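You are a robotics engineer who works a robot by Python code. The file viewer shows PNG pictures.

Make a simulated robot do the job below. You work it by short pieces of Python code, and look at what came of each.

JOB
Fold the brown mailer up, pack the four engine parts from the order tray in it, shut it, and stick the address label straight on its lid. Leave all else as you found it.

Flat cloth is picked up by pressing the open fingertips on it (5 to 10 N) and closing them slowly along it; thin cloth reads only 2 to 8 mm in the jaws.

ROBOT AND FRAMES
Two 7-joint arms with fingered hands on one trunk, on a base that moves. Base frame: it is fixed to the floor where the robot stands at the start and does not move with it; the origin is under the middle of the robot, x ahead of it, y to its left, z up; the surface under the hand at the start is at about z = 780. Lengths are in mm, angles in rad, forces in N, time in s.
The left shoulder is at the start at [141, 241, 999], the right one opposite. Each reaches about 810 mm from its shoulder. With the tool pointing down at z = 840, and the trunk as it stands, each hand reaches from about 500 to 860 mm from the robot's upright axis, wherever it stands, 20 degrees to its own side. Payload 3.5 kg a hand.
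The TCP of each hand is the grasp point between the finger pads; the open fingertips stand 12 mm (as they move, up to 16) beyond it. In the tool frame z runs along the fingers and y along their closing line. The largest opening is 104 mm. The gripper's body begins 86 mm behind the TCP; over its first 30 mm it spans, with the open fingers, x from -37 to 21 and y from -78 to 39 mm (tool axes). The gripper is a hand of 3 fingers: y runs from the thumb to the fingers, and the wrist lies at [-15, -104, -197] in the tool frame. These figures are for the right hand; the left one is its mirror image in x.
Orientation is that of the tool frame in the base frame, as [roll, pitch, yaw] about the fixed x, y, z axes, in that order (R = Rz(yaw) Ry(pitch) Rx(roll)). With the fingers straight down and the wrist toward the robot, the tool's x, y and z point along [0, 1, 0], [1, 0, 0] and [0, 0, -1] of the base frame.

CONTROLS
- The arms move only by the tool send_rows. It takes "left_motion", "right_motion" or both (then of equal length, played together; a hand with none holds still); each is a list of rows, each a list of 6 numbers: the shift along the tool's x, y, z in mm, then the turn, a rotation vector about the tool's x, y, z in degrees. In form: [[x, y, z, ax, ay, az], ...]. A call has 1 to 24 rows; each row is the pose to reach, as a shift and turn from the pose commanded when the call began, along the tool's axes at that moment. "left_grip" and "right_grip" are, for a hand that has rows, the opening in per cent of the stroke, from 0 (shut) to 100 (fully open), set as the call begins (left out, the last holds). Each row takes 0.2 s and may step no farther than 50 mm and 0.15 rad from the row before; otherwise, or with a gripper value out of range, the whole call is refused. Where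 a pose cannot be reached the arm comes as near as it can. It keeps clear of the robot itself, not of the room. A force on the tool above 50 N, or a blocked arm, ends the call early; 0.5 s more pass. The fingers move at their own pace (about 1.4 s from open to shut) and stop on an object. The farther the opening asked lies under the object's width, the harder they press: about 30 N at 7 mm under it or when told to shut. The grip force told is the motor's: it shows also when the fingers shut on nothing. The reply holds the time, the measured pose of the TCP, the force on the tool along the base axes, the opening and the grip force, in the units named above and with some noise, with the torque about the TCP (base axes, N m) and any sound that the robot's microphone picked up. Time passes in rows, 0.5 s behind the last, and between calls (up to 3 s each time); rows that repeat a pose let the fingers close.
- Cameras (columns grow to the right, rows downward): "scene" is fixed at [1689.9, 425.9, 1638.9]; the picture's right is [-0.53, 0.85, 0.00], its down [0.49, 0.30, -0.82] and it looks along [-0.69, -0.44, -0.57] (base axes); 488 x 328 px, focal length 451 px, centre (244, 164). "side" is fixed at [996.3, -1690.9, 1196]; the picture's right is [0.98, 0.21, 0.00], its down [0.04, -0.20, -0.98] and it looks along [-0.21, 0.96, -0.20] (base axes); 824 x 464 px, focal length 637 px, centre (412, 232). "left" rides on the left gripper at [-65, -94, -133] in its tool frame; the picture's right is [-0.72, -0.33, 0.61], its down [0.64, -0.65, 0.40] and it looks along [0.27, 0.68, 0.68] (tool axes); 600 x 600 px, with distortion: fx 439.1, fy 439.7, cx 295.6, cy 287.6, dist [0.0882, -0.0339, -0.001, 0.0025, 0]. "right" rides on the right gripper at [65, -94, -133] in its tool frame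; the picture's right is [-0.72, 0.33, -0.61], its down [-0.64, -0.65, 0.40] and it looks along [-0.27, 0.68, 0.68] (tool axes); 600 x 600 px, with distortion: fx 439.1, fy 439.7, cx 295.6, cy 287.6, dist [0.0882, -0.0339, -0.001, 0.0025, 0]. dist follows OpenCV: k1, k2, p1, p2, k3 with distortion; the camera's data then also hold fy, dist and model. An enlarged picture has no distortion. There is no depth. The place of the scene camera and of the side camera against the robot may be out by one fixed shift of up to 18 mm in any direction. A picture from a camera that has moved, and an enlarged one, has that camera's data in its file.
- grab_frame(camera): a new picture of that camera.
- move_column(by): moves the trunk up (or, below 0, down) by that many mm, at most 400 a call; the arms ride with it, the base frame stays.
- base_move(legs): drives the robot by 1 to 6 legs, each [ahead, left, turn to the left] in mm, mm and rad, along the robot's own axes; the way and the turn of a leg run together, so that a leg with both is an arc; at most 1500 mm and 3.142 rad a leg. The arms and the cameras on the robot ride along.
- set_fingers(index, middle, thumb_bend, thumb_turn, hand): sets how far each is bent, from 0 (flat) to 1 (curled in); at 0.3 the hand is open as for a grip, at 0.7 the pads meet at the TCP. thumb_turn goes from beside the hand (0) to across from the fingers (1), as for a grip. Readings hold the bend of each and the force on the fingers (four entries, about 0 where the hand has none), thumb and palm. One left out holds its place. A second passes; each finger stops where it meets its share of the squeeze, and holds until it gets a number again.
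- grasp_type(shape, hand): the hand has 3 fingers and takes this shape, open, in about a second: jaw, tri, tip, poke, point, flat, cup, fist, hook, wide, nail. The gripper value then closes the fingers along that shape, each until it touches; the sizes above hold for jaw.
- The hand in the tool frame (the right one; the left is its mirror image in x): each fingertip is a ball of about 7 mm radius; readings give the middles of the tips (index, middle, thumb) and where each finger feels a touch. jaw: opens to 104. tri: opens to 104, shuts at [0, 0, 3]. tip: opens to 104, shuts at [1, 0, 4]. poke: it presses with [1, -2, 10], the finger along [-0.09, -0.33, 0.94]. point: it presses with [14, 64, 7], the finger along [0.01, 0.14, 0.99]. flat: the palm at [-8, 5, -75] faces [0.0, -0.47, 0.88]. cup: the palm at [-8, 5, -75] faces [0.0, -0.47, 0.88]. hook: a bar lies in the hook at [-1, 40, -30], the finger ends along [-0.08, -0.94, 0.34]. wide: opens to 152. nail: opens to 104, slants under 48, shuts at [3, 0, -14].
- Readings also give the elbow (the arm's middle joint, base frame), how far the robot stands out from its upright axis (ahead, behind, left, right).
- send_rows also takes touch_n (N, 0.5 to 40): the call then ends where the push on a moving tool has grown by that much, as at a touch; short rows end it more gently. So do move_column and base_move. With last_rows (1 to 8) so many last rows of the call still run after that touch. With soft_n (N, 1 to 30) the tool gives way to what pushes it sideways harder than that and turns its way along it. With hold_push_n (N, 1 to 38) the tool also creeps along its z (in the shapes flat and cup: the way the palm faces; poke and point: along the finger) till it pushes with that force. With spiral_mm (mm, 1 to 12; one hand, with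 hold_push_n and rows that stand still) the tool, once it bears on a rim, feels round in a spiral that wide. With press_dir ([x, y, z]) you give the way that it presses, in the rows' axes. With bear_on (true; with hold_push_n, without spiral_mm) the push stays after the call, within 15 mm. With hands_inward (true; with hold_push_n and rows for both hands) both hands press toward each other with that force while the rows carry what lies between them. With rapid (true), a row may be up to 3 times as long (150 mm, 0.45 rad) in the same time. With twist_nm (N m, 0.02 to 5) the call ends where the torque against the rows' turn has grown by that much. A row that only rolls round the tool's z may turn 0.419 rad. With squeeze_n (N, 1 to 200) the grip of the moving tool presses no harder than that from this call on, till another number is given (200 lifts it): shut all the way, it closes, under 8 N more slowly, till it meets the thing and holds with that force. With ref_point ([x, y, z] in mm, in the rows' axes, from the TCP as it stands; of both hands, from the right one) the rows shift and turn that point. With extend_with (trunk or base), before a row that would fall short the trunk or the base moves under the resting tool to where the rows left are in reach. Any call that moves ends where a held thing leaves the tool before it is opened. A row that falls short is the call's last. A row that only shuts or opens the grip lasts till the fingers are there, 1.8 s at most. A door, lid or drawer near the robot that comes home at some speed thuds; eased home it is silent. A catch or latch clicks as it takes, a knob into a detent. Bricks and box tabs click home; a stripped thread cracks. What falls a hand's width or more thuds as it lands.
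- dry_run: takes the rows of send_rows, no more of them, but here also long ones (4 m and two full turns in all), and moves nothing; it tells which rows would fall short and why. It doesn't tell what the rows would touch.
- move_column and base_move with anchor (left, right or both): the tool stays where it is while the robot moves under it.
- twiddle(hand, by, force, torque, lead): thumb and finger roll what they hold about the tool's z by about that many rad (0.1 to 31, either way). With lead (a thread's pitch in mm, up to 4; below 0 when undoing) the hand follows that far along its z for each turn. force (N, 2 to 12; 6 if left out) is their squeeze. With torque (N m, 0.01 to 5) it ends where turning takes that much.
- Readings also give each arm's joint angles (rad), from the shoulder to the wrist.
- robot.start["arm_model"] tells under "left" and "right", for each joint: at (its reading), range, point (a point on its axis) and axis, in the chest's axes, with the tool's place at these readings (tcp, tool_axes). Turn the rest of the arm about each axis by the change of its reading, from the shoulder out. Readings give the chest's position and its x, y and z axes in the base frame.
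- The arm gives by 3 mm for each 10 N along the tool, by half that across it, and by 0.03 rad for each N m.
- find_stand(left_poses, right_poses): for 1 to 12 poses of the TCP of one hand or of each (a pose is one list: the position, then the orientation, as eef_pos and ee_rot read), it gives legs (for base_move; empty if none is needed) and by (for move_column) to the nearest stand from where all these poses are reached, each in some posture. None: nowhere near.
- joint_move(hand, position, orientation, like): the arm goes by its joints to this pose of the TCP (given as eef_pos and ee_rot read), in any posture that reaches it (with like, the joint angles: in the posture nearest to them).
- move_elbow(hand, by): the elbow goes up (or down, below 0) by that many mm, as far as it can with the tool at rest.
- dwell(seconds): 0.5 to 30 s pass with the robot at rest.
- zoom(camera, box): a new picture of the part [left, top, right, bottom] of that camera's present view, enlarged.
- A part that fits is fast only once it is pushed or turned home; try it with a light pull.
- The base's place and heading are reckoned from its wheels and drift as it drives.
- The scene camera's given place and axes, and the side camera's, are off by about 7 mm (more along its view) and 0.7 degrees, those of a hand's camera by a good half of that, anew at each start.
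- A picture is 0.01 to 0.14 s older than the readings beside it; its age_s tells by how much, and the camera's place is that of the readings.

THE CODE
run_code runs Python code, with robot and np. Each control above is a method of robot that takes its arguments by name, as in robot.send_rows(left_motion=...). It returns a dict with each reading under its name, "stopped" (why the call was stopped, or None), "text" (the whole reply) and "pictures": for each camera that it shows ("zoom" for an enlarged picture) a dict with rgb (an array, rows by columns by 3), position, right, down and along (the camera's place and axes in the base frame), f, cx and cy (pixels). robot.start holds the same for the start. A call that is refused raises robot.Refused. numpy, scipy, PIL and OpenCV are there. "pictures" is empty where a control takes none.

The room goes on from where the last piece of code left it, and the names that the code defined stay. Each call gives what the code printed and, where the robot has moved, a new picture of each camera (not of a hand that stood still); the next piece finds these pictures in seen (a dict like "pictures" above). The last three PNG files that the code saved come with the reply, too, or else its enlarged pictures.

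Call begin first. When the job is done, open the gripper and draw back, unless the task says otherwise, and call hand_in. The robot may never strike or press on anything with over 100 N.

Request:
begin()

```text
The code runs in /workdir/runs/start0.
time: 0.0
left_eef_pos: [469.1, 58.0, 1156.6]
left_ee_rot: [-3.141, 0.0, 1.57]
left_force: [-0.6, -0.9, -0.1]
left_ft_torque: [-0.02, 0.0, 0.02]
left_width: 103.6
left_finger_force: 0.0
left_shape: jaw
left_bend: [0.3, 0.3, 0.3, 0.97]
left_finger forces: [0.0, 0.0, 0.0, 0.1, 0.0, 0.0]
left_fingertips: [[-5.7, 57.9, 2.8], [10.7, 59.1, 4.5], [0.1, -59.1, 2.3]]
left_joint angles: [2.621, 0.305, -1.148, 1.567, 1.63, -2.011, 1.288]
left_elbow: [359.1, 306.1, 1200.1]
right_eef_pos: [378.4, -372.8, 1009.9]
right_ee_rot: [-3.14, 0.001, 1.572]
right_force: [-0.3, -0.1, 0.0]
right_ft_torque: [-0.03, 0.02, 0.01]
right_width: 103.5
right_finger_force: 0.1
right_shape: jaw
right_bend: [0.3, 0.3, 0.3, 0.97]
right_finger forces: [0.0, 0.0, 0.1, 0.1, 0.1, 0.0]
right_fingertips: [[6.2, 57.7, 2.6], [-11.1, 58.8, 4.6], [-0.5, -58.7, 1.1]]
right_joint angles: [0.517, 1.506, 0.855, 2.314, 1.791, -1.885, 0.738]
right_elbow: [157.7, -545.1, 1003.8]
trunk travel left (down, up): [-100.0, 654.0]
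robot x, y, heading: [0.6, 1.0, 0.007]
stands out: [545.0, 240.0, 377.0, 609.0]
chest position: [121.5, -0.3, 1005.9]
chest axes: [[0.9405, 0.0, -0.3397], [0.0, 1.0, 0.0], [0.3397, 0.0, 0.9405]]
at 0 s; pictures: scene, right, left, side
```

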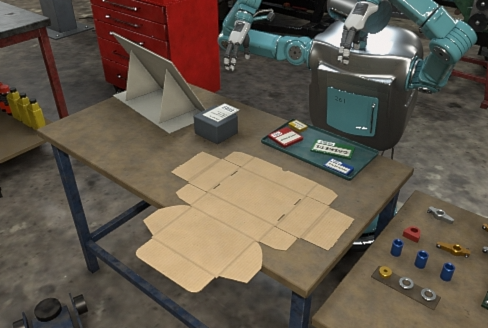

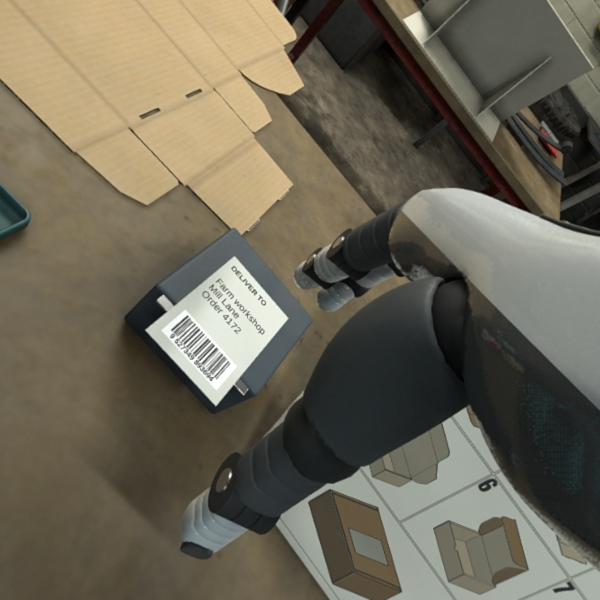

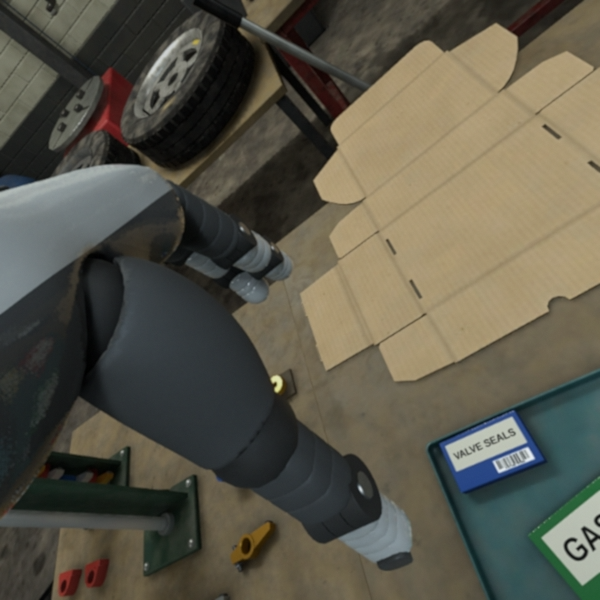

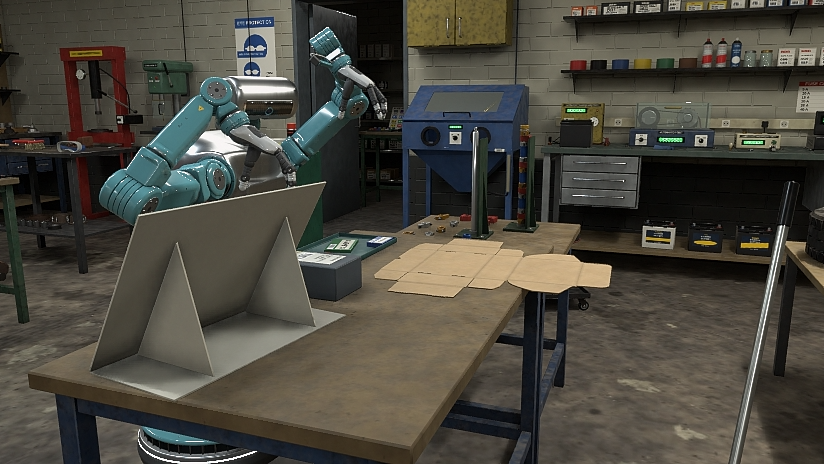

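```python
import numpy as np, cv2, json
from PIL import Image
print(robot.start.keys())
print(json.dumps(robot.start['arm_model'],default=lambda o: np.array(o).tolist()))
def save(p,name):
    Image.fromarray(np.array(p['rgb']).astype(np.uint8)).save(name)
r=robot.zoom(camera='scene',box=[120,130,370,310]); save(r['pictures']['zoom'],'a.png'); print({k:v for k,v in r['pictures']['zoom'].items() if k!='rgb'}, r['pictures']['zoom']['rgb'].shape)
r=robot.zoom(camera='scene',box=[250,110,390,200]); save(r['pictures']['zoom'],'b.png')
r=robot.zoom(camera='right',box=[270,380,600,600]); save(r['pictures']['zoom'],'c.png')
```

```text
dict_keys(['stopped', 'text', 'time', 'left_eef_pos', 'left_ee_rot', 'left_force', 'left_ft_torque', 'left_width', 'left_finger_force', 'left_shape', 'left_bend', 'left_finger forces', 'left_fingertips', 'left_joint angles', 'left_elbow', 'right_eef_pos', 'right_ee_rot', 'right_force', 'right_ft_torque', 'right_width', 'right_finger_force', 'right_shape', 'right_bend', 'right_finger forces', 'right_fingertips', 'right_joint angles', 'right_elbow', 'trunk travel left (down, up)', 'robot x, y, heading', 'stands out', 'chest position', 'chest axes', 'pictures', 'arm_model'])
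{"left": {"at": [2.62079, 0.30561, -1.14878, 1.568, 1.63031, -2.0101, 1.28753], "range": [[-1.15192, 2.96706], [-0.40143, 2.56563], [-2.56563, 2.56563], [0.03491, 2.51327], [-2.86234, 2.86234], [-2.00713, 2.00713], [-3.00197, 3.00197]], "point": [[20.0, 173.5, 0.0], [20.0, 240.5, 0.0], [62.9, 267.7, 74.9], [156.8, 306.3, 262.2], [151.1, 237.5, 325.5], [109.9, 73.0, 409.6], [156.0, 73.0, 379.5]], "axis": [[0.0, -1.0, 0.0], [-0.8674, 0.0, 0.4975], [-0.4745, -0.3008, -0.8273], [0.8526, -0.3907, -0.347], [0.2175, 0.8691, -0.4441], [-0.5249, -0.2795, -0.804], [-0.8373, -0.0003, 0.5468]], "slides": [false, false, false, false, false, false, false], "tcp": [275.1, 58.0, 259.5], "tool_axes": [[-0.0003, 1.0, 0.0001], [0.9406, 0.0002, 0.3396], [0.3396, 0.0002, -0.9406]]}, "right": {"at": [0.51627, 1.50674, 0.85469, 2.31466, 1.79071, -1.88565, 0.73758], "range": [[-1.15192, 2.96706], [-0.40143, 2.56563], [-2.56563, 2.56563], [0.03491, 2.51327], [-2.86234, 2.86234], [-2.00713, 2.00713], [-3.00197, 3.00197]], "point": [[20.0, -173.5, 0.0], [20.0, -240.5, 0.0], [22.9, -330.8, -5.0], [35.2, -542.9, 11.4], [51.0, -507.9, 96.7], [74.7, -386.7, 240.2], [120.7, -386.7, 210.1]], "axis": [[0.0, -1.0, 0.0], [-0.8697, 0.0, -0.4936], [0.0316, -0.998, -0.0556], [-0.9794, -0.042, 0.1974], [0.1253, 0.6403, 0.7579], [0.368, -0.7394, 0.5638], [0.8372, -0.0002, -0.5468]], "slides": [false, false, false, false, false, false, false], "tcp": [239.9, -371.7, 90.1], "tool_axes": [[-0.0004, 1.0, -0.001], [0.9406, 0.0007, 0.3396], [0.3396, -0.0008, -0.9406]]}}
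{'position': array([1689.9,  425.9, 1638.9]), 'right': array([-0.5311,  0.8473,  0.    ]), 'down': array([ 0.4859,  0.3046, -0.8192]), 'along': array([-0.6941, -0.4351, -0.5735]), 'f': 821.1, 'cx': 242.2, 'cy': 62.0, 'age_s': 0.118} (328, 488, 3)
at 0 s; pictures: a.png, b.png, c.png
```

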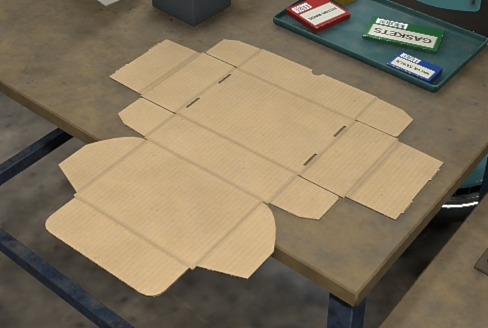

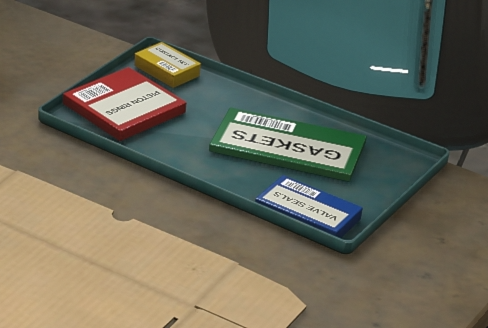

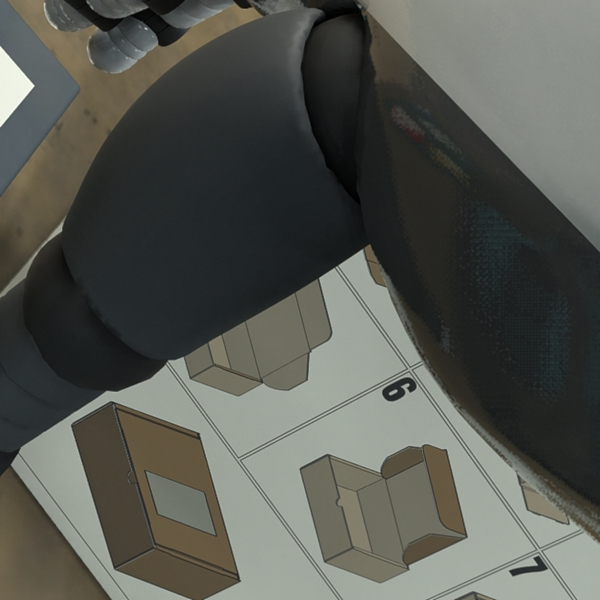

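```python
lib=r'''
import numpy as np, cv2, json, time
from PIL import Image, ImageDraw
from scipy.spatial.transform import Rotation as Rot, Slerp
np.set_printoptions(precision=1,suppress=True,linewidth=160)
A=lambda *a: np.array(a[0] if len(a)==1 else a,float)
def nrm(v): v=A(v); return v/np.linalg.norm(v)
def save(p,name):
    im=p['rgb'] if isinstance(p,dict) else p
    Image.fromarray(np.array(im).astype(np.uint8)).save(name)
def KD(p):
    K=np.array([[p.get('fx',p['f']),0,p['cx']],[0,p.get('fy',p['f']),p['cy']],[0,0,1.]])
    d=np.array(p['dist'],float) if p.get('dist') is not None else np.zeros(5)
    return K,d
def CR(p): return np.stack([A(p['right']),A(p['down']),A(p['along'])],1)
def ray(p,u,v):
    K,d=KD(p)
    x=cv2.undistortPoints(np.array([[[u,v]]],float),K,d)[0,0]
    return A(p['position']),nrm(CR(p)@A(x[0],x[1],1))
def onz(p,u,v,z):
    o,d=ray(p,u,v); return o+d*(z-o[2])/d[2]
def onplane(p,u,v,p0,n):
    o,d=ray(p,u,v); return o+d*((A(p0)-o)@A(n))/(d@A(n))
def proj(p,X):
    X=np.atleast_2d(A(X)); K,d=KD(p)
    Xc=(X-A(p['position']))@CR(p)
    uv,_=cv2.projectPoints(Xc.reshape(-1,1,3),np.zeros(3),np.zeros(3),K,d)
    return uv.reshape(-1,2)
def tri(*obs):
    M=np.zeros((3,3));b=np.zeros(3);rs=[]
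    for p,u,v in obs:
        o,d=ray(p,u,v);P=np.eye(3)-np.outer(d,d);M+=P;b+=P@o;rs.append((o,P))
    X=np.linalg.solve(M,b)
    return X,[round(float(np.linalg.norm(P@(X-o))),1) for o,P in rs]
def ortho(p,x0,x1,y0,y1,z,s=2,grid=50):
    # top view: up = +x, left = +y
    H=int((x1-x0)*s);W=int((y1-y0)*s)
    yy,xx=np.meshgrid(y1-(np.arange(W)+.5)/s,x1-(np.arange(H)+.5)/s)
    X=np.stack([xx,yy,np.full_like(xx,z)],-1).reshape(-1,3)
    Xc=(X-A(p['position']))@CR(p);K,d=KD(p)
    a=Xc[:,0]/Xc[:,2];b=Xc[:,1]/Xc[:,2];r2=a*a+b*b
    k=1+d[0]*r2+d[1]*r2*r2
    ad=a*k+2*d[2]*a*b+d[3]*(r2+2*a*a);bd=b*k+d[2]*(r2+2*b*b)+2*d[3]*a*b
    u=K[0,0]*ad+K[0,2];v=K[1,1]*bd+K[1,2]
    bad=(Xc[:,2]<1)|(r2>1.3);u[bad]=-9;v[bad]=-9
    im=cv2.remap(np.ascontiguousarray(np.array(p['rgb']).astype(np.uint8)),u.reshape(H,W).astype(np.float32),v.reshape(H,W).astype(np.float32),cv2.INTER_CUBIC)
    if grid:
        ov=im.copy()
        for x in np.arange(np.ceil(x0/grid)*grid,x1,grid):
            r=int((x1-x)*s);cv2.line(ov,(0,r),(W,r),(0,255,255),1)
        for y in np.arange(np.ceil(y0/grid)*grid,y1,grid):
            c=int((y1-y)*s);cv2.line(ov,(c,0),(c,H),(0,255,255),1)
        im=cv2.addWeighted(im,.75,ov,.25,0)
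        for x in np.arange(np.ceil(x0/grid)*grid,x1,grid):
            cv2.putText(im,str(int(x)),(2,int((x1-x)*s)-2),0,.4,(255,255,0),1)
        for y in np.arange(np.ceil(y0/grid)*grid,y1,grid):
            cv2.putText(im,str(int(y)),(int((y1-y)*s)+2,12),0,.4,(255,255,0),1)
    return im
def rpy2R(r): return Rot.from_euler('xyz',r).as_matrix()
def R2rpy(R): return Rot.from_matrix(R).as_euler('xyz')
def Rax(ax,deg): return Rot.from_rotvec(nrm(ax)*np.radians(deg)).as_matrix()
Rx=lambda d:Rax([1,0,0],d)
Ry=lambda d:Rax([0,1,0],d)
Rz=lambda d:Rax([0,0,1],d)
RD=np.array([[0,1,0],[1,0,0],[0,0,-1.]]).T
def Ryz(y,z):
    z=nrm(z);y=A(y);y=nrm(y-z*(y@z));return np.stack([np.cross(y,z),y,z],1)
'''
open('lib.py','w').write(lib); exec(lib)
S=robot.start['pictures']
print({k:v for k,v in S['left'].items() if k!='rgb'})
for n,uv in dict(b1=(113,96),b2=(167,133),b3=(205,110),t1=(38,131),t2=(305,297),t3=(414,168)).items(): print(n,onz(S['scene'],*uv,780))
save(ortho(S['scene'],200,1100,-900,500,780,s=0.8,grid=100),'a.png')
save(ortho(S['left'],300,1100,-400,500,780,s=1.1,grid=100),'b.png')
```

```text
{'position': array([ 374.9,   -7.7, 1289.9]), 'right': array([-0.3, -0.7, -0.6]), 'down': array([-0.7,  0.6, -0.4]), 'along': array([ 0.7,  0.3, -0.7]), 'f': 439.1, 'cx': 295.6, 'cy': 287.6, 'fy': 439.7, 'dist': array([ 0.1, -0. , -0. ,  0. ,  0. ]), 'model': 'radial', 'age_s': 0.126}
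b1 [ 519.5 -962.8  780. ]
b2 [ 632.3 -572.   780. ]
b3 [ 413.5 -558.8  780. ]
t1 [ 875.5 -987.1  780. ]
t2 [1034.   183.1  780. ]
t3 [373.5 259.2 780. ]
at 0 s; pictures: a.png, b.png
```

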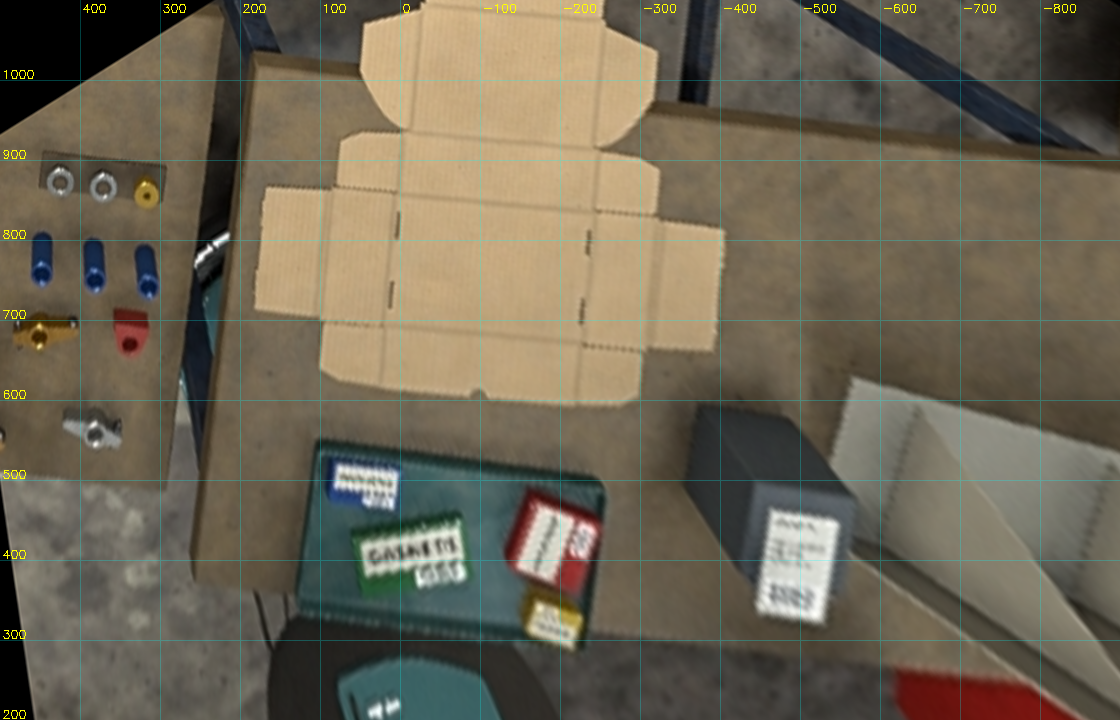

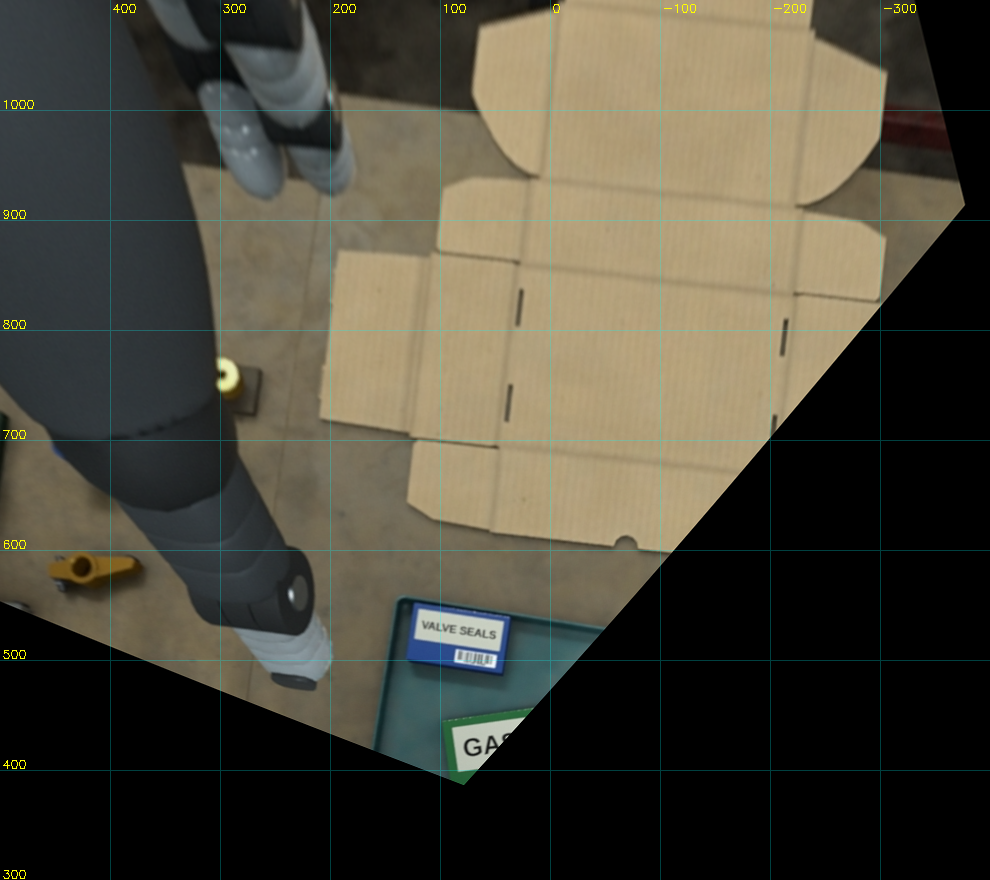

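```python
print(tri((S['scene'],170,62),(S['side'],326,183)),tri((S['scene'],110,33),(S['side'],140,214)))
lib2=r'''
ST={'r':None}
CMD={}
def upd(r):
    ST['r']=r; return r
def pose(h,r=None):
    r=r or ST['r']; return A(r[h+'_eef_pos']),rpy2R(r[h+'_ee_rot'])
def brief(r=None,hs=('left','right')):
    r=r or ST['r']
    if r.get('stopped'): print('STOPPED:',r['stopped'])
    for h in hs:
        p,R=pose(h,r)
        print(h[0].upper(),'p',p,'y',np.round(R[:,1],2).tolist(),'z',np.round(R[:,2],2).tolist(),'F',r[h+'_force'],'w',r[h+'_width'],'g',r[h+'_finger_force'],'ff',r[h+'_finger forces'])
    for l in r['text'].split('\n'):
        k=l.split(':')[0]
        if k not in r and not l.startswith('at ') : print('  |',l)
def interp(p0,R0,p1,R1,mm=30,rad=0.12,n=None):
    ang=np.linalg.norm(Rot.from_matrix(R0.T@R1).as_rotvec())
    n=n or max(1,int(np.ceil(max(np.linalg.norm(p1-p0)/mm,ang/rad))))
    rv=Rot.from_matrix(R0.T@R1).as_rotvec()
    return [(p0+(p1-p0)*(i/n),R0@Rot.from_rotvec(rv*i/n).as_matrix()) for i in range(1,n+1)]
def rows_of(p0,R0,path):
    return [list(map(float,np.r_[R0.T@(p-p0),np.degrees(Rot.from_matrix(R0.T@R).as_rotvec())])) for p,R in path]
def cmd(h):
    p,R=pose(h)
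    if h in CMD: return CMD[h]
    return p,R
def play(paths,grips={},quiet=False,**kw):
    n=max(len(v) for v in paths.values())
    paths={h:list(v)+[v[-1]]*(n-len(v)) for h,v in paths.items()}
    nch=int(np.ceil(n/24)); sz=int(np.ceil(n/nch))
    for i in range(0,n,sz):
        a={}
        for h,v in paths.items():
            p0,R0=cmd(h); a[h+'_motion']=rows_of(p0,R0,v[i:i+sz])
            if h in grips and i==0: a[h+'_grip']=grips[h]
        r=upd(robot.send_rows(**a,**kw))
        odd=r['stopped'] or any(k in kw for k in ('hold_push_n','soft_n')) or 'short' in r['text']
        for h,v in paths.items():
            if odd: CMD.pop(h,None)
            else:
                CMD[h]=v[i:i+sz][-1]
                if np.linalg.norm(A(r[h+'_force']))<1.5 and np.linalg.norm(CMD[h][0]-pose(h)[0])>2.5: CMD.pop(h)
        if r['stopped']: break
    if not quiet: brief(r,tuple(paths))
    elif r['stopped']: print('STOPPED',r['stopped'])
    return r
def mkpath(h,wps,mm=30,rad=0.12):
    p0,R0=cmd(h);path=[]
    for w in wps:
        p,R=w
        p=p0 if p is None else A(p); R=R0 if R is None else R
        path+=interp(p0,R0,p,R,mm,rad);p0,R0=p,R
    return path
def go(h,p=None,R=None,grip=None,mm=30,rad=0.12,hold=0,**kw):
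    path=mkpath(h,[(p,R)],mm,rad); path+=[path[-1]]*hold
    return play({h:path},{} if grip is None else {h:grip},**kw)
def via(h,wps,grip=None,mm=30,rad=0.12,hold=0,**kw):
    path=mkpath(h,wps,mm,rad); path+=[path[-1]]*hold
    return play({h:path},{} if grip is None else {h:grip},**kw)
def rel(h,d,**kw): return go(h,cmd(h)[0]+A(d),**kw)
def dry(h,wps):
    p0,R0=cmd(h)
    r=robot.dry_run(**{h+'_motion':rows_of(p0,R0,[(A(p),R) for p,R in wps])}); print(r['text'] if isinstance(r,dict) else r)
def jm(h,p,R,like=None):
    a=dict(hand=h,position=list(map(float,p)),orientation=list(map(float,R2rpy(R))))
    if like is not None: a['like']=list(map(float,like))
    r=upd(robot.joint_move(**a)); CMD.pop(h,None); brief(r,(h,)); return r
def grab(c):
    r=robot.grab_frame(camera=c); return r['pictures'][c]
def zoom(c,box,name=None):
    p=robot.zoom(camera=c,box=[int(b) for b in box])['pictures']['zoom']
    if name: save(p,name)
    return p
def shape(h,s):
    r=upd(robot.grasp_type(shape=s,hand=h)); return r
'''
open('lib2.py','w').write(lib2); exec(lib2)
upd(robot.start)
R=Rz(-35)@RD
dry('right',[([300,-450,1120],R)])
```

```text
(array([ 586.3, -563.6, 1043.7]), [1.9, 1.9]) (array([ 475.3, -962.5, 1044.9]), [6.6, 6.6])
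every row is in reach
right fingertips at the last pose, as now bent (base frame): [[351.0, -477.0, 1116.0], [342.0, -492.0, 1115.0], [252.0, -415.0, 1117.0]]
at 0 s; pictures: scene, side
```

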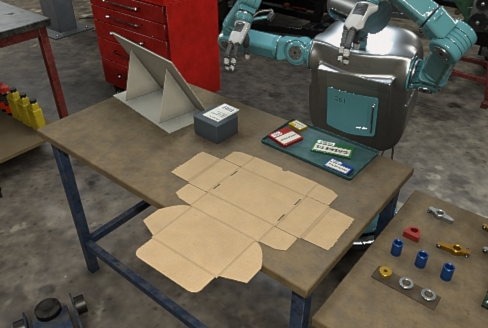

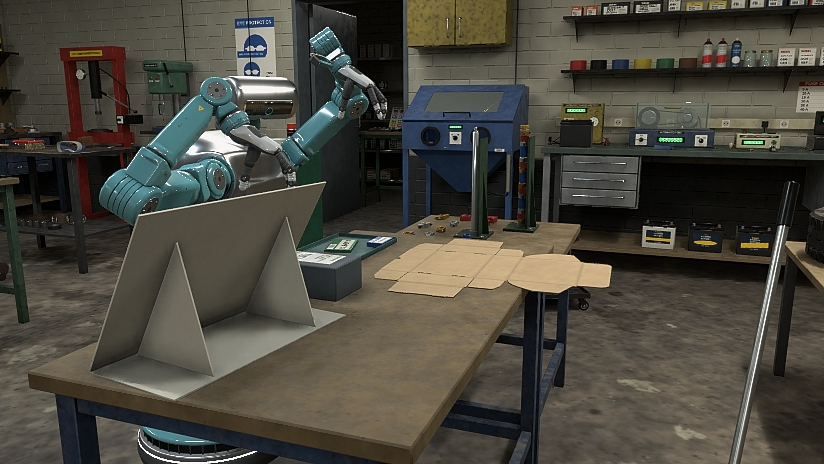

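```python
r=via('right',[([330,-420,1120],RD),([270,-640,1130],Rz(-40)@RD)])
```

```text
R p [ 267.1 -639.2 1129.4] y [0.77, -0.64, -0.0] z [-0.0, 0.0, -1.0] F [-0.2, 0.6, -0.4] w 103.5 g 0.1 ff [0.0, 0.0, 0.0, 0.1, 0.1, 0.0]
at 3 s; pictures: scene, right, side
```

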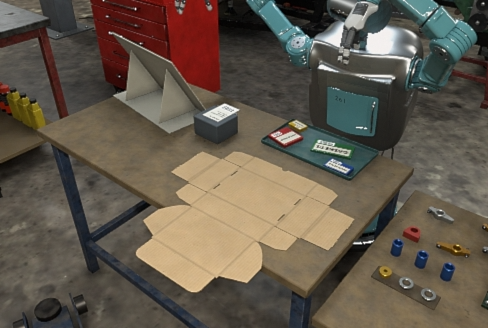

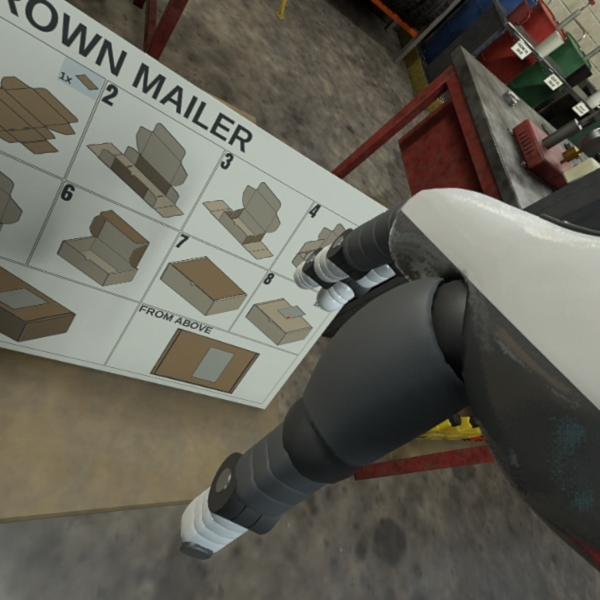

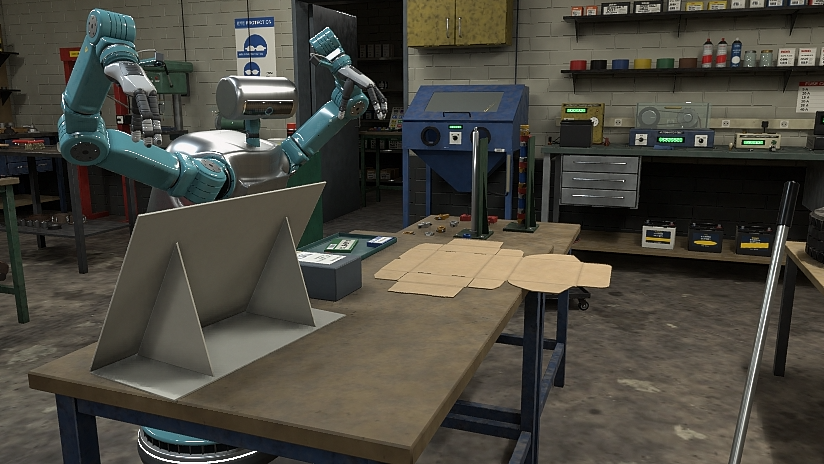

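```python
def rect(p,O,ex,ey,W,H,s=2):
    jj,ii=np.meshgrid((np.arange(int(W*s))+.5)/s,(np.arange(int(H*s))+.5)/s)
    X=A(O)+jj[...,None]*A(ex)+ii[...,None]*A(ey)
    X=X.reshape(-1,3)
    Xc=(X-A(p['position']))@CR(p);K,d=KD(p)
    a=Xc[:,0]/Xc[:,2];b=Xc[:,1]/Xc[:,2];r2=a*a+b*b
    k=1+d[0]*r2+d[1]*r2*r2
    ad=a*k+2*d[2]*a*b+d[3]*(r2+2*a*a);bd=b*k+d[2]*(r2+2*b*b)+2*d[3]*a*b
    u=K[0,0]*ad+K[0,2];v=K[1,1]*bd+K[1,2]
    bad=(Xc[:,2]<1)|(r2>1.3);u[bad]=-9;v[bad]=-9
    return cv2.remap(np.ascontiguousarray(np.array(p['rgb']).astype(np.uint8)),u.reshape(jj.shape).astype(np.float32),v.reshape(jj.shape).astype(np.float32),cv2.INTER_CUBIC)
p=seen['right']
br=onz(p,265,408,782); print(br, onz(p,0,348,782))
TL=A(586,-564,1044);TR=A(475,-962,1044)
ex=nrm(TR-TL); ey=br-TR; ey=nrm(ey-ex*(ey@ex))
z1=zoom('right',[0,30,230,260]); z2=zoom('right',[130,140,360,370]); z3=zoom('right',[60,210,300,450])
save(rect(z1,TL-ex*10,ex,ey,270,240,4),'a.png')
save(rect(z2,TL+ex*140,ex,ey,300,300,3.5),'b.png')
save(rect(z3,TL+ex*150+ey*120,ex,ey,280,200,4),'c.png')
```

```text
[ 305.7 -882.   782. ] [ 393.7 -594.9  782. ]
at 3 s; pictures: a.png, b.png, c.png
```

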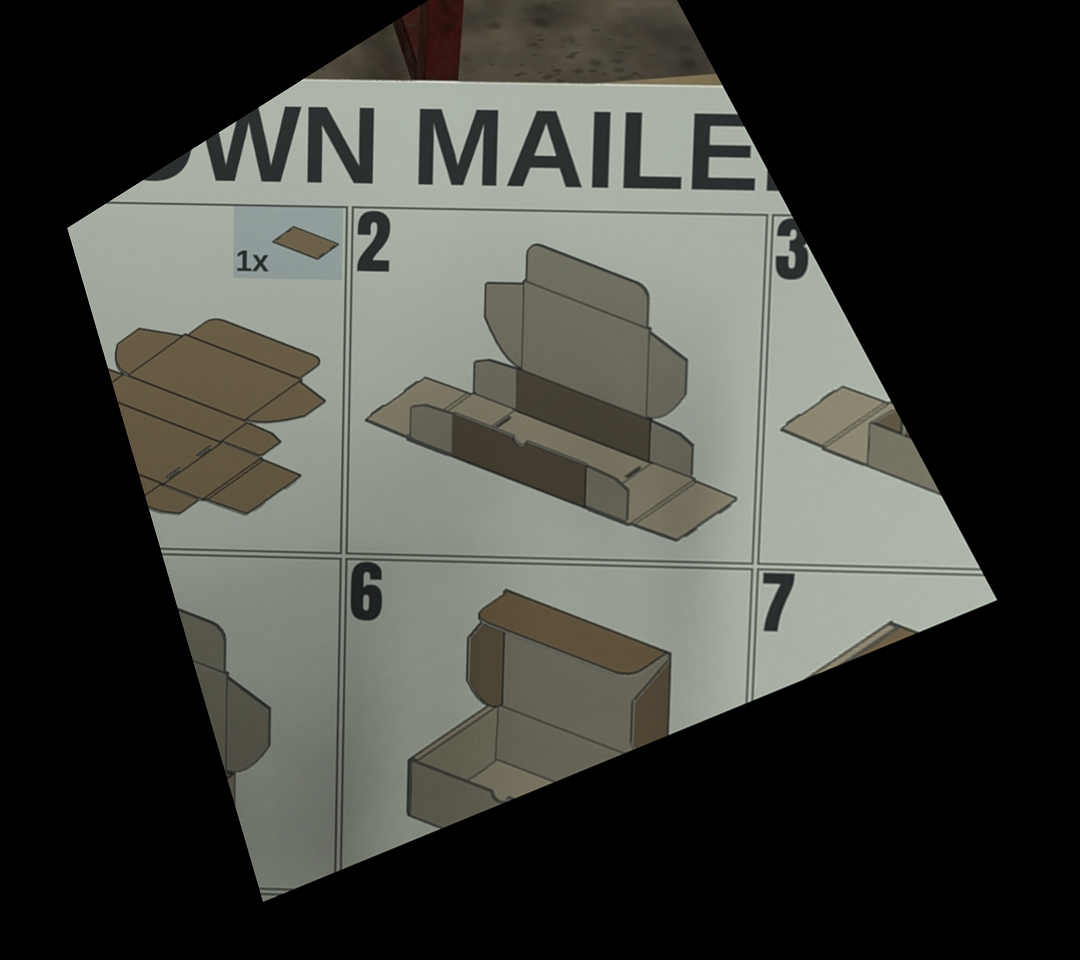

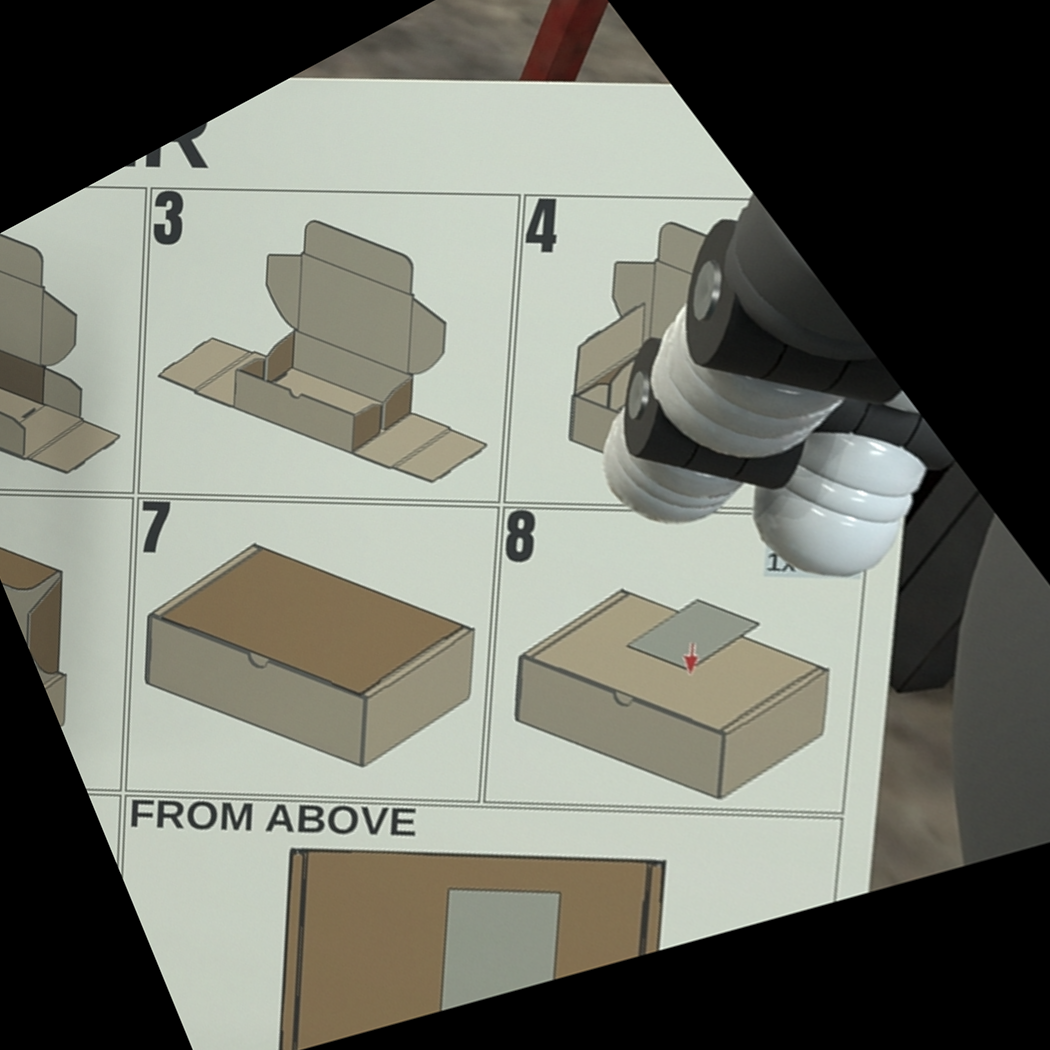

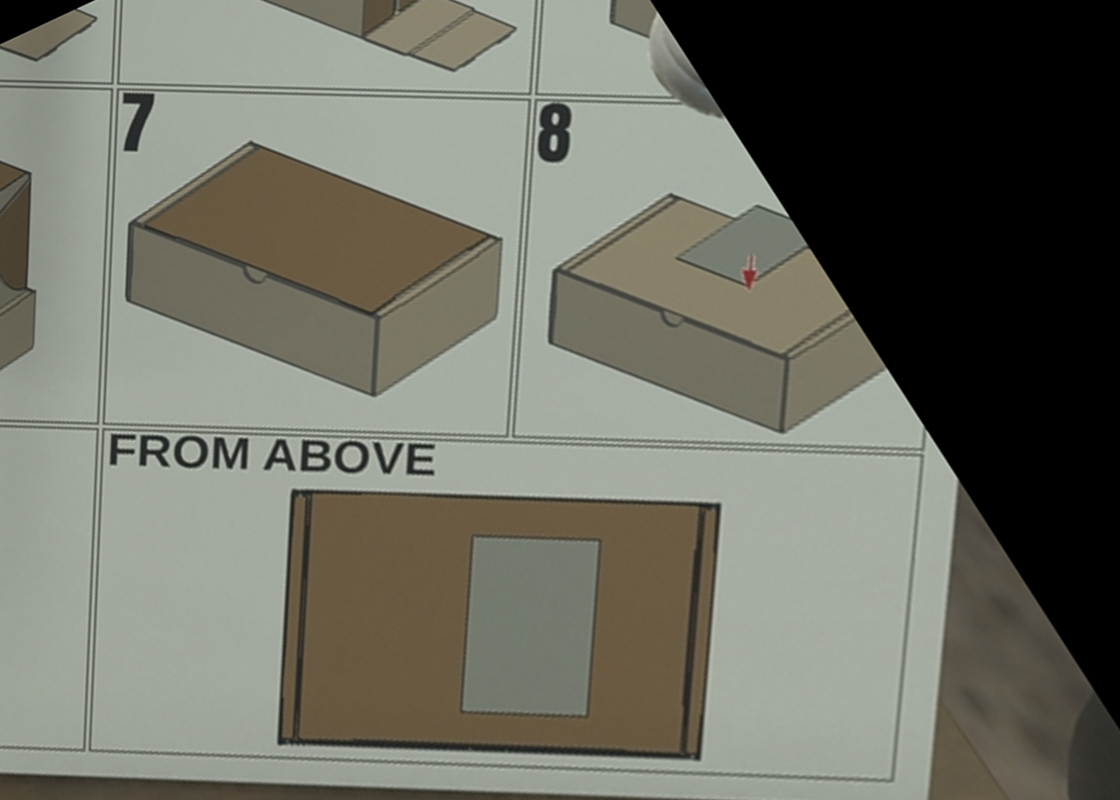

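```python
r=go('right',[270,-680,1130],Rz(-62)@RD)
p=grab('right')
uv=proj(p,TL+ex*365+ey*100)[0];print(uv)
z2=zoom('right',[uv[0]-80,uv[1]-80,uv[0]+80,uv[1]+80]); save(rect(z2,TL+ex*270+ey*30,ex,ey,160,170,5),'a.png')
r=go('right',[290,-560,1130],Rz(-20)@RD)
p=grab('right')
uv=proj(p,TL+ex*90+ey*220)[0];print(uv)
z2=zoom('right',[max(0,uv[0]-130),uv[1]-130,uv[0]+130,uv[1]+130]); save(rect(z2,TL+ex*-10+ey*30,ex,ey,240,300,3.5),'b.png')
```

```text
R p [ 272.4 -678.8 1128.9] y [0.47, -0.88, 0.01] z [0.01, -0.0, -1.0] F [-0.2, -0.6, 0.0] w 103.5 g 0.1 ff [0.1, 0.0, 0.0, 0.0, 0.0, 0.0]
[250.3 193.9]
R p [ 290.2 -560.3 1133. ] y [0.94, -0.34, 0.0] z [0.0, -0.0, -1.0] F [-0.1, -0.7, 0.6] w 103.5 g 0.1 ff [0.0, 0.1, 0.0, 0.0, 0.1, 0.0]
[186.1 326.6]
at 6 s; pictures: scene, right, side, a.png, b.png
```

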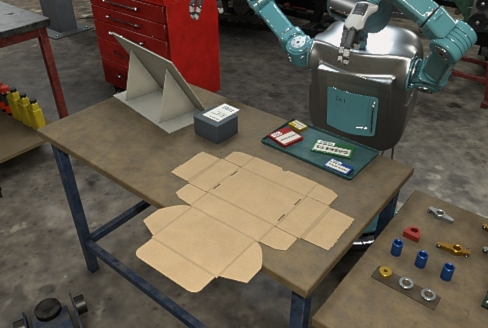

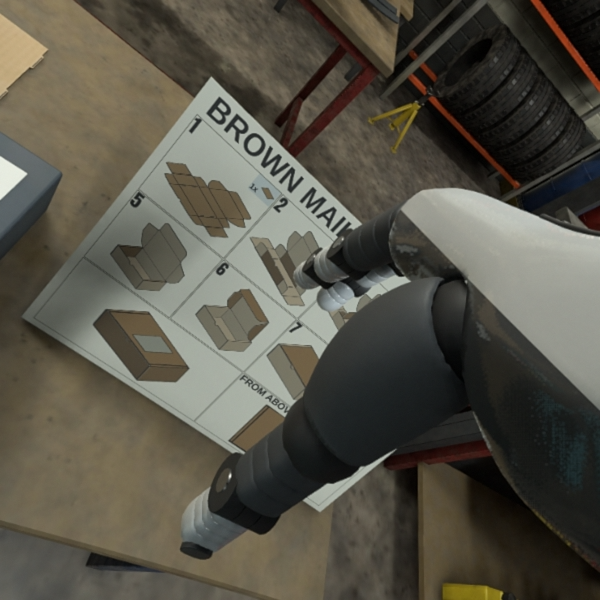

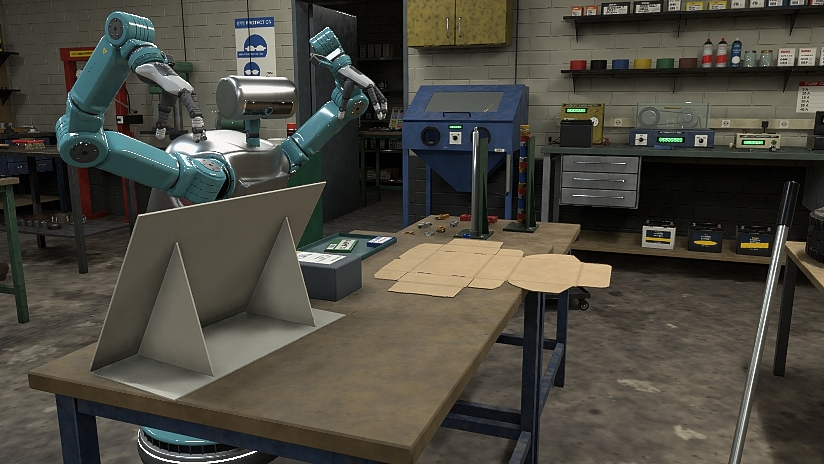

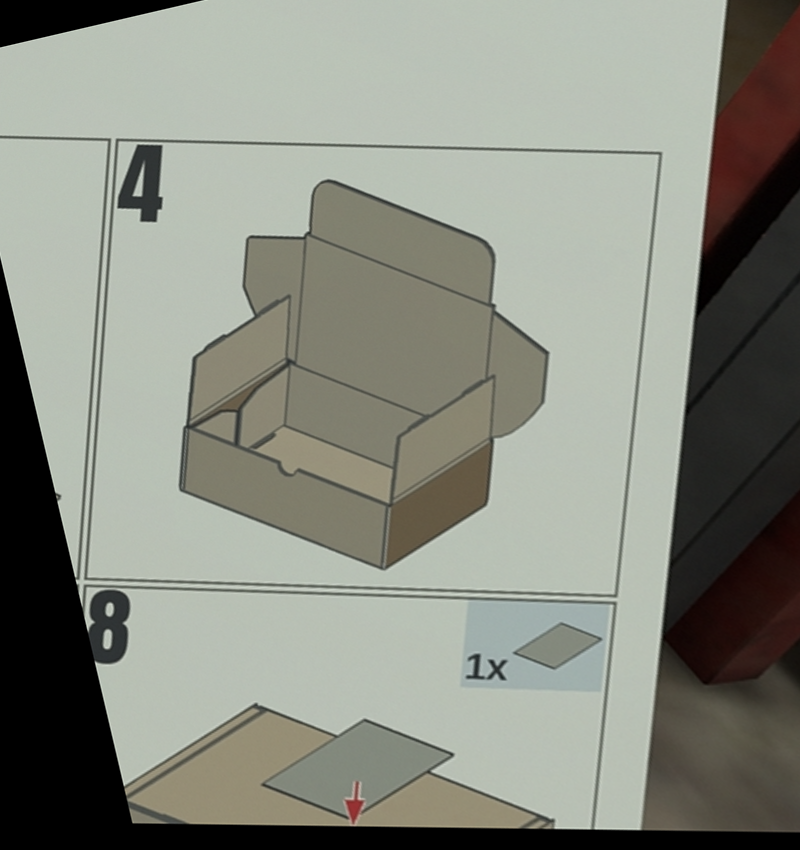

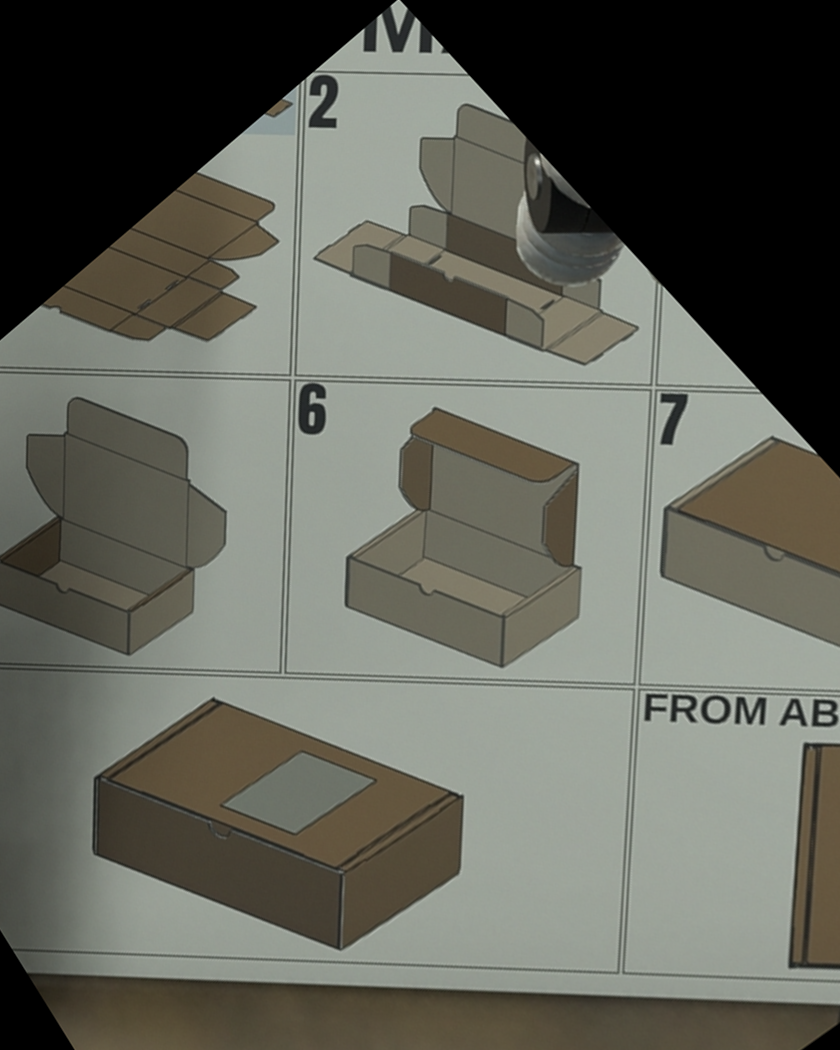

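```python
VIEWS=[]
def snap(h):
    r=robot.grab_frame(camera=h); p=dict(r['pictures'][h])
    p['hand']=h
    if h+'_eef_pos' in r: p['tp'],p['tR']=pose(h,r)
    else: p['tp'],p['tR']=pose(h)
    return p
r=via('right',[([380,-400,1120],RD),([560,-260,1020],Rz(5)@RD)])
r=go('left',[560,130,1020],Rz(-10)@RD)
VIEWS+=[snap('left'),snap('right')]
print(robot.grab_frame(camera='left').keys())
for h in('left','right'): print(np.round(ST['r'][h+'_joint angles'],2).tolist())
```

```text
R p [ 558.9 -260.9 1018.4] y [1.0, 0.08, -0.0] z [-0.0, 0.0, -1.0] F [-0.3, 0.5, -0.4] w 103.7 g 0.1 ff [0.0, 0.0, 0.0, 0.1, 0.1, 0.0]
L p [ 562.7  128.2 1020.5] y [0.98, -0.17, -0.0] z [-0.0, 0.0, -1.0] F [0.0, 0.0, 0.5] w 103.6 g 0.0 ff [0.0, 0.1, 0.0, 0.0, 0.0, 0.0]
dict_keys(['stopped', 'text', 'taken', 'pictures'])
[2.38, 0.66, -1.37, 1.84, 1.5, -1.6, 1.02]
[0.1, 2.37, 0.6, 1.89, 1.98, -0.99, 0.7]
at 12 s; pictures: scene, right, left, side
```

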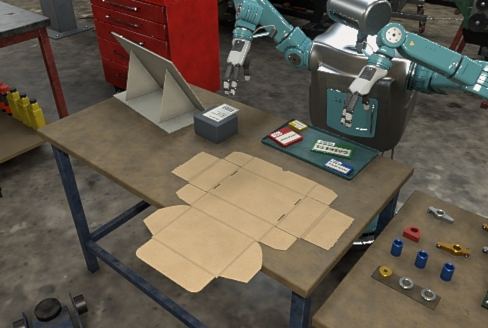

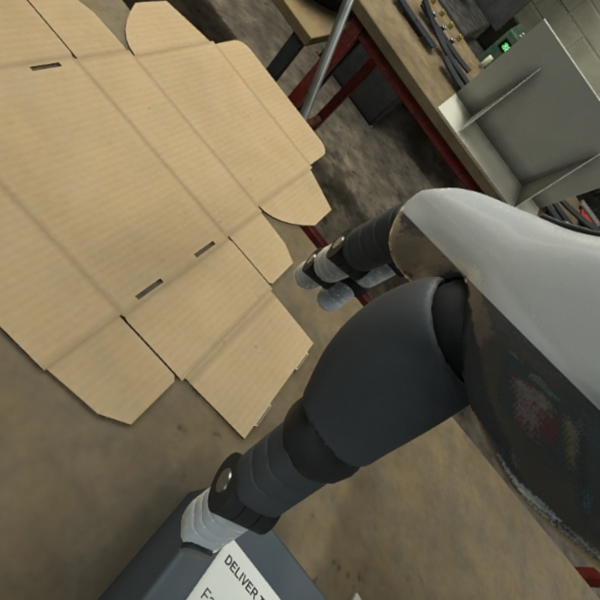

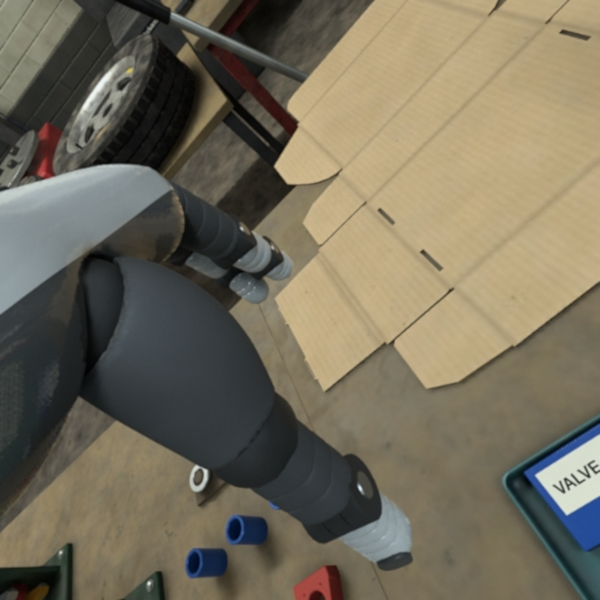

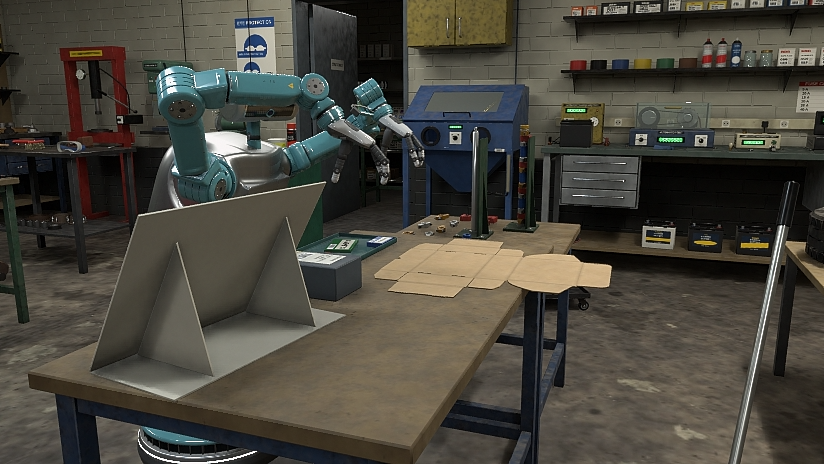

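```python
CAM={}
for p in VIEWS[:2]:
    h=p['hand']; CAM[h]=(p['tR'].T@(A(p['position'])-p['tp']),p['tR'].T@CR(p)); print(h,CAM[h][0],np.round(CAM[h][1],3).tolist())
def lookpos(h,T,R,dist,uv=None):
    uv=uv or ((170,200) if h=='right' else (430,200))
    d=R@CAM[h][1]@nrm([(uv[0]-295.6)/439,(uv[1]-287.6)/439,1])
    return A(T)-d*dist-R@CAM[h][0]
T=A(765,-85,782)
poses={'right':[],'left':[]}
for yaw,til,dist in [(0,0,560),(25,10,520),(-20,10,520),(5,25,470),(45,0,520),(10,-15,560)]:
    for h,s in(('right',1),('left',-1)):
        R=Rz(s*yaw-7)@Ry(til)@RD
        p=lookpos(h,T,R,dist); poses[h].append((p,R)); print(h,p)
dry('right',poses['right']);dry('left',poses['left'])
```

```text
left [ -64.4  -94.6 -132.6] [[-0.72, 0.64, 0.269], [-0.325, -0.653, 0.684], [0.614, 0.405, 0.678]]
right [  65.   -92.6 -133.8] [[-0.718, -0.642, -0.269], [0.327, -0.653, 0.684], [-0.614, 0.403, 0.679]]
right [ 466.9 -148.3 1057.3]
left [ 498.6   54.4 1062.3]
right [ 591.1 -243.2 1069.7]
left [ 643.9  112.1 1073.2]
right [ 530.1  -73.9 1069.7]
left [ 540.   -31.3 1073.2]
right [ 644.6 -174.6 1067.9]
left [ 678.1   34.9 1069.3]
right [ 618.9 -321.9 1028.1]
left [ 689.4  179.  1032.8]
right [ 421.  -202.4  973.3]
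left [466.6 117.  979.9]
right hand would fall short: row 3, 4, 5, 6 (row 3: joint 2 at its end (1 is at the shoulder); short by 91.0 mm and 0.384 rad; the last pose is in reach with the trunk moved by 250.0 mm; with extend_with the robot looks for a place from which the rows are in reach)
right fingertips at the last pose, as now bent (base frame): [[478.0, -194.0, 984.0], [480.0, -211.0, 983.0], [365.0, -205.0, 955.0]]
left hand would fall short: row 4, 5 (row 4: the arm is stretched; short by 52.0 mm and 0.175 rad; another posture of the arm reaches the last pose; with extend_with the robot looks for a place from which the rows are in reach)
left fingertips at the last pose, as now bent (base frame): [[517.0, 97.0, 991.0], [523.0, 113.0, 991.0], [410.0, 135.0, 962.0]]
at 12 s; pictures: scene, side
```

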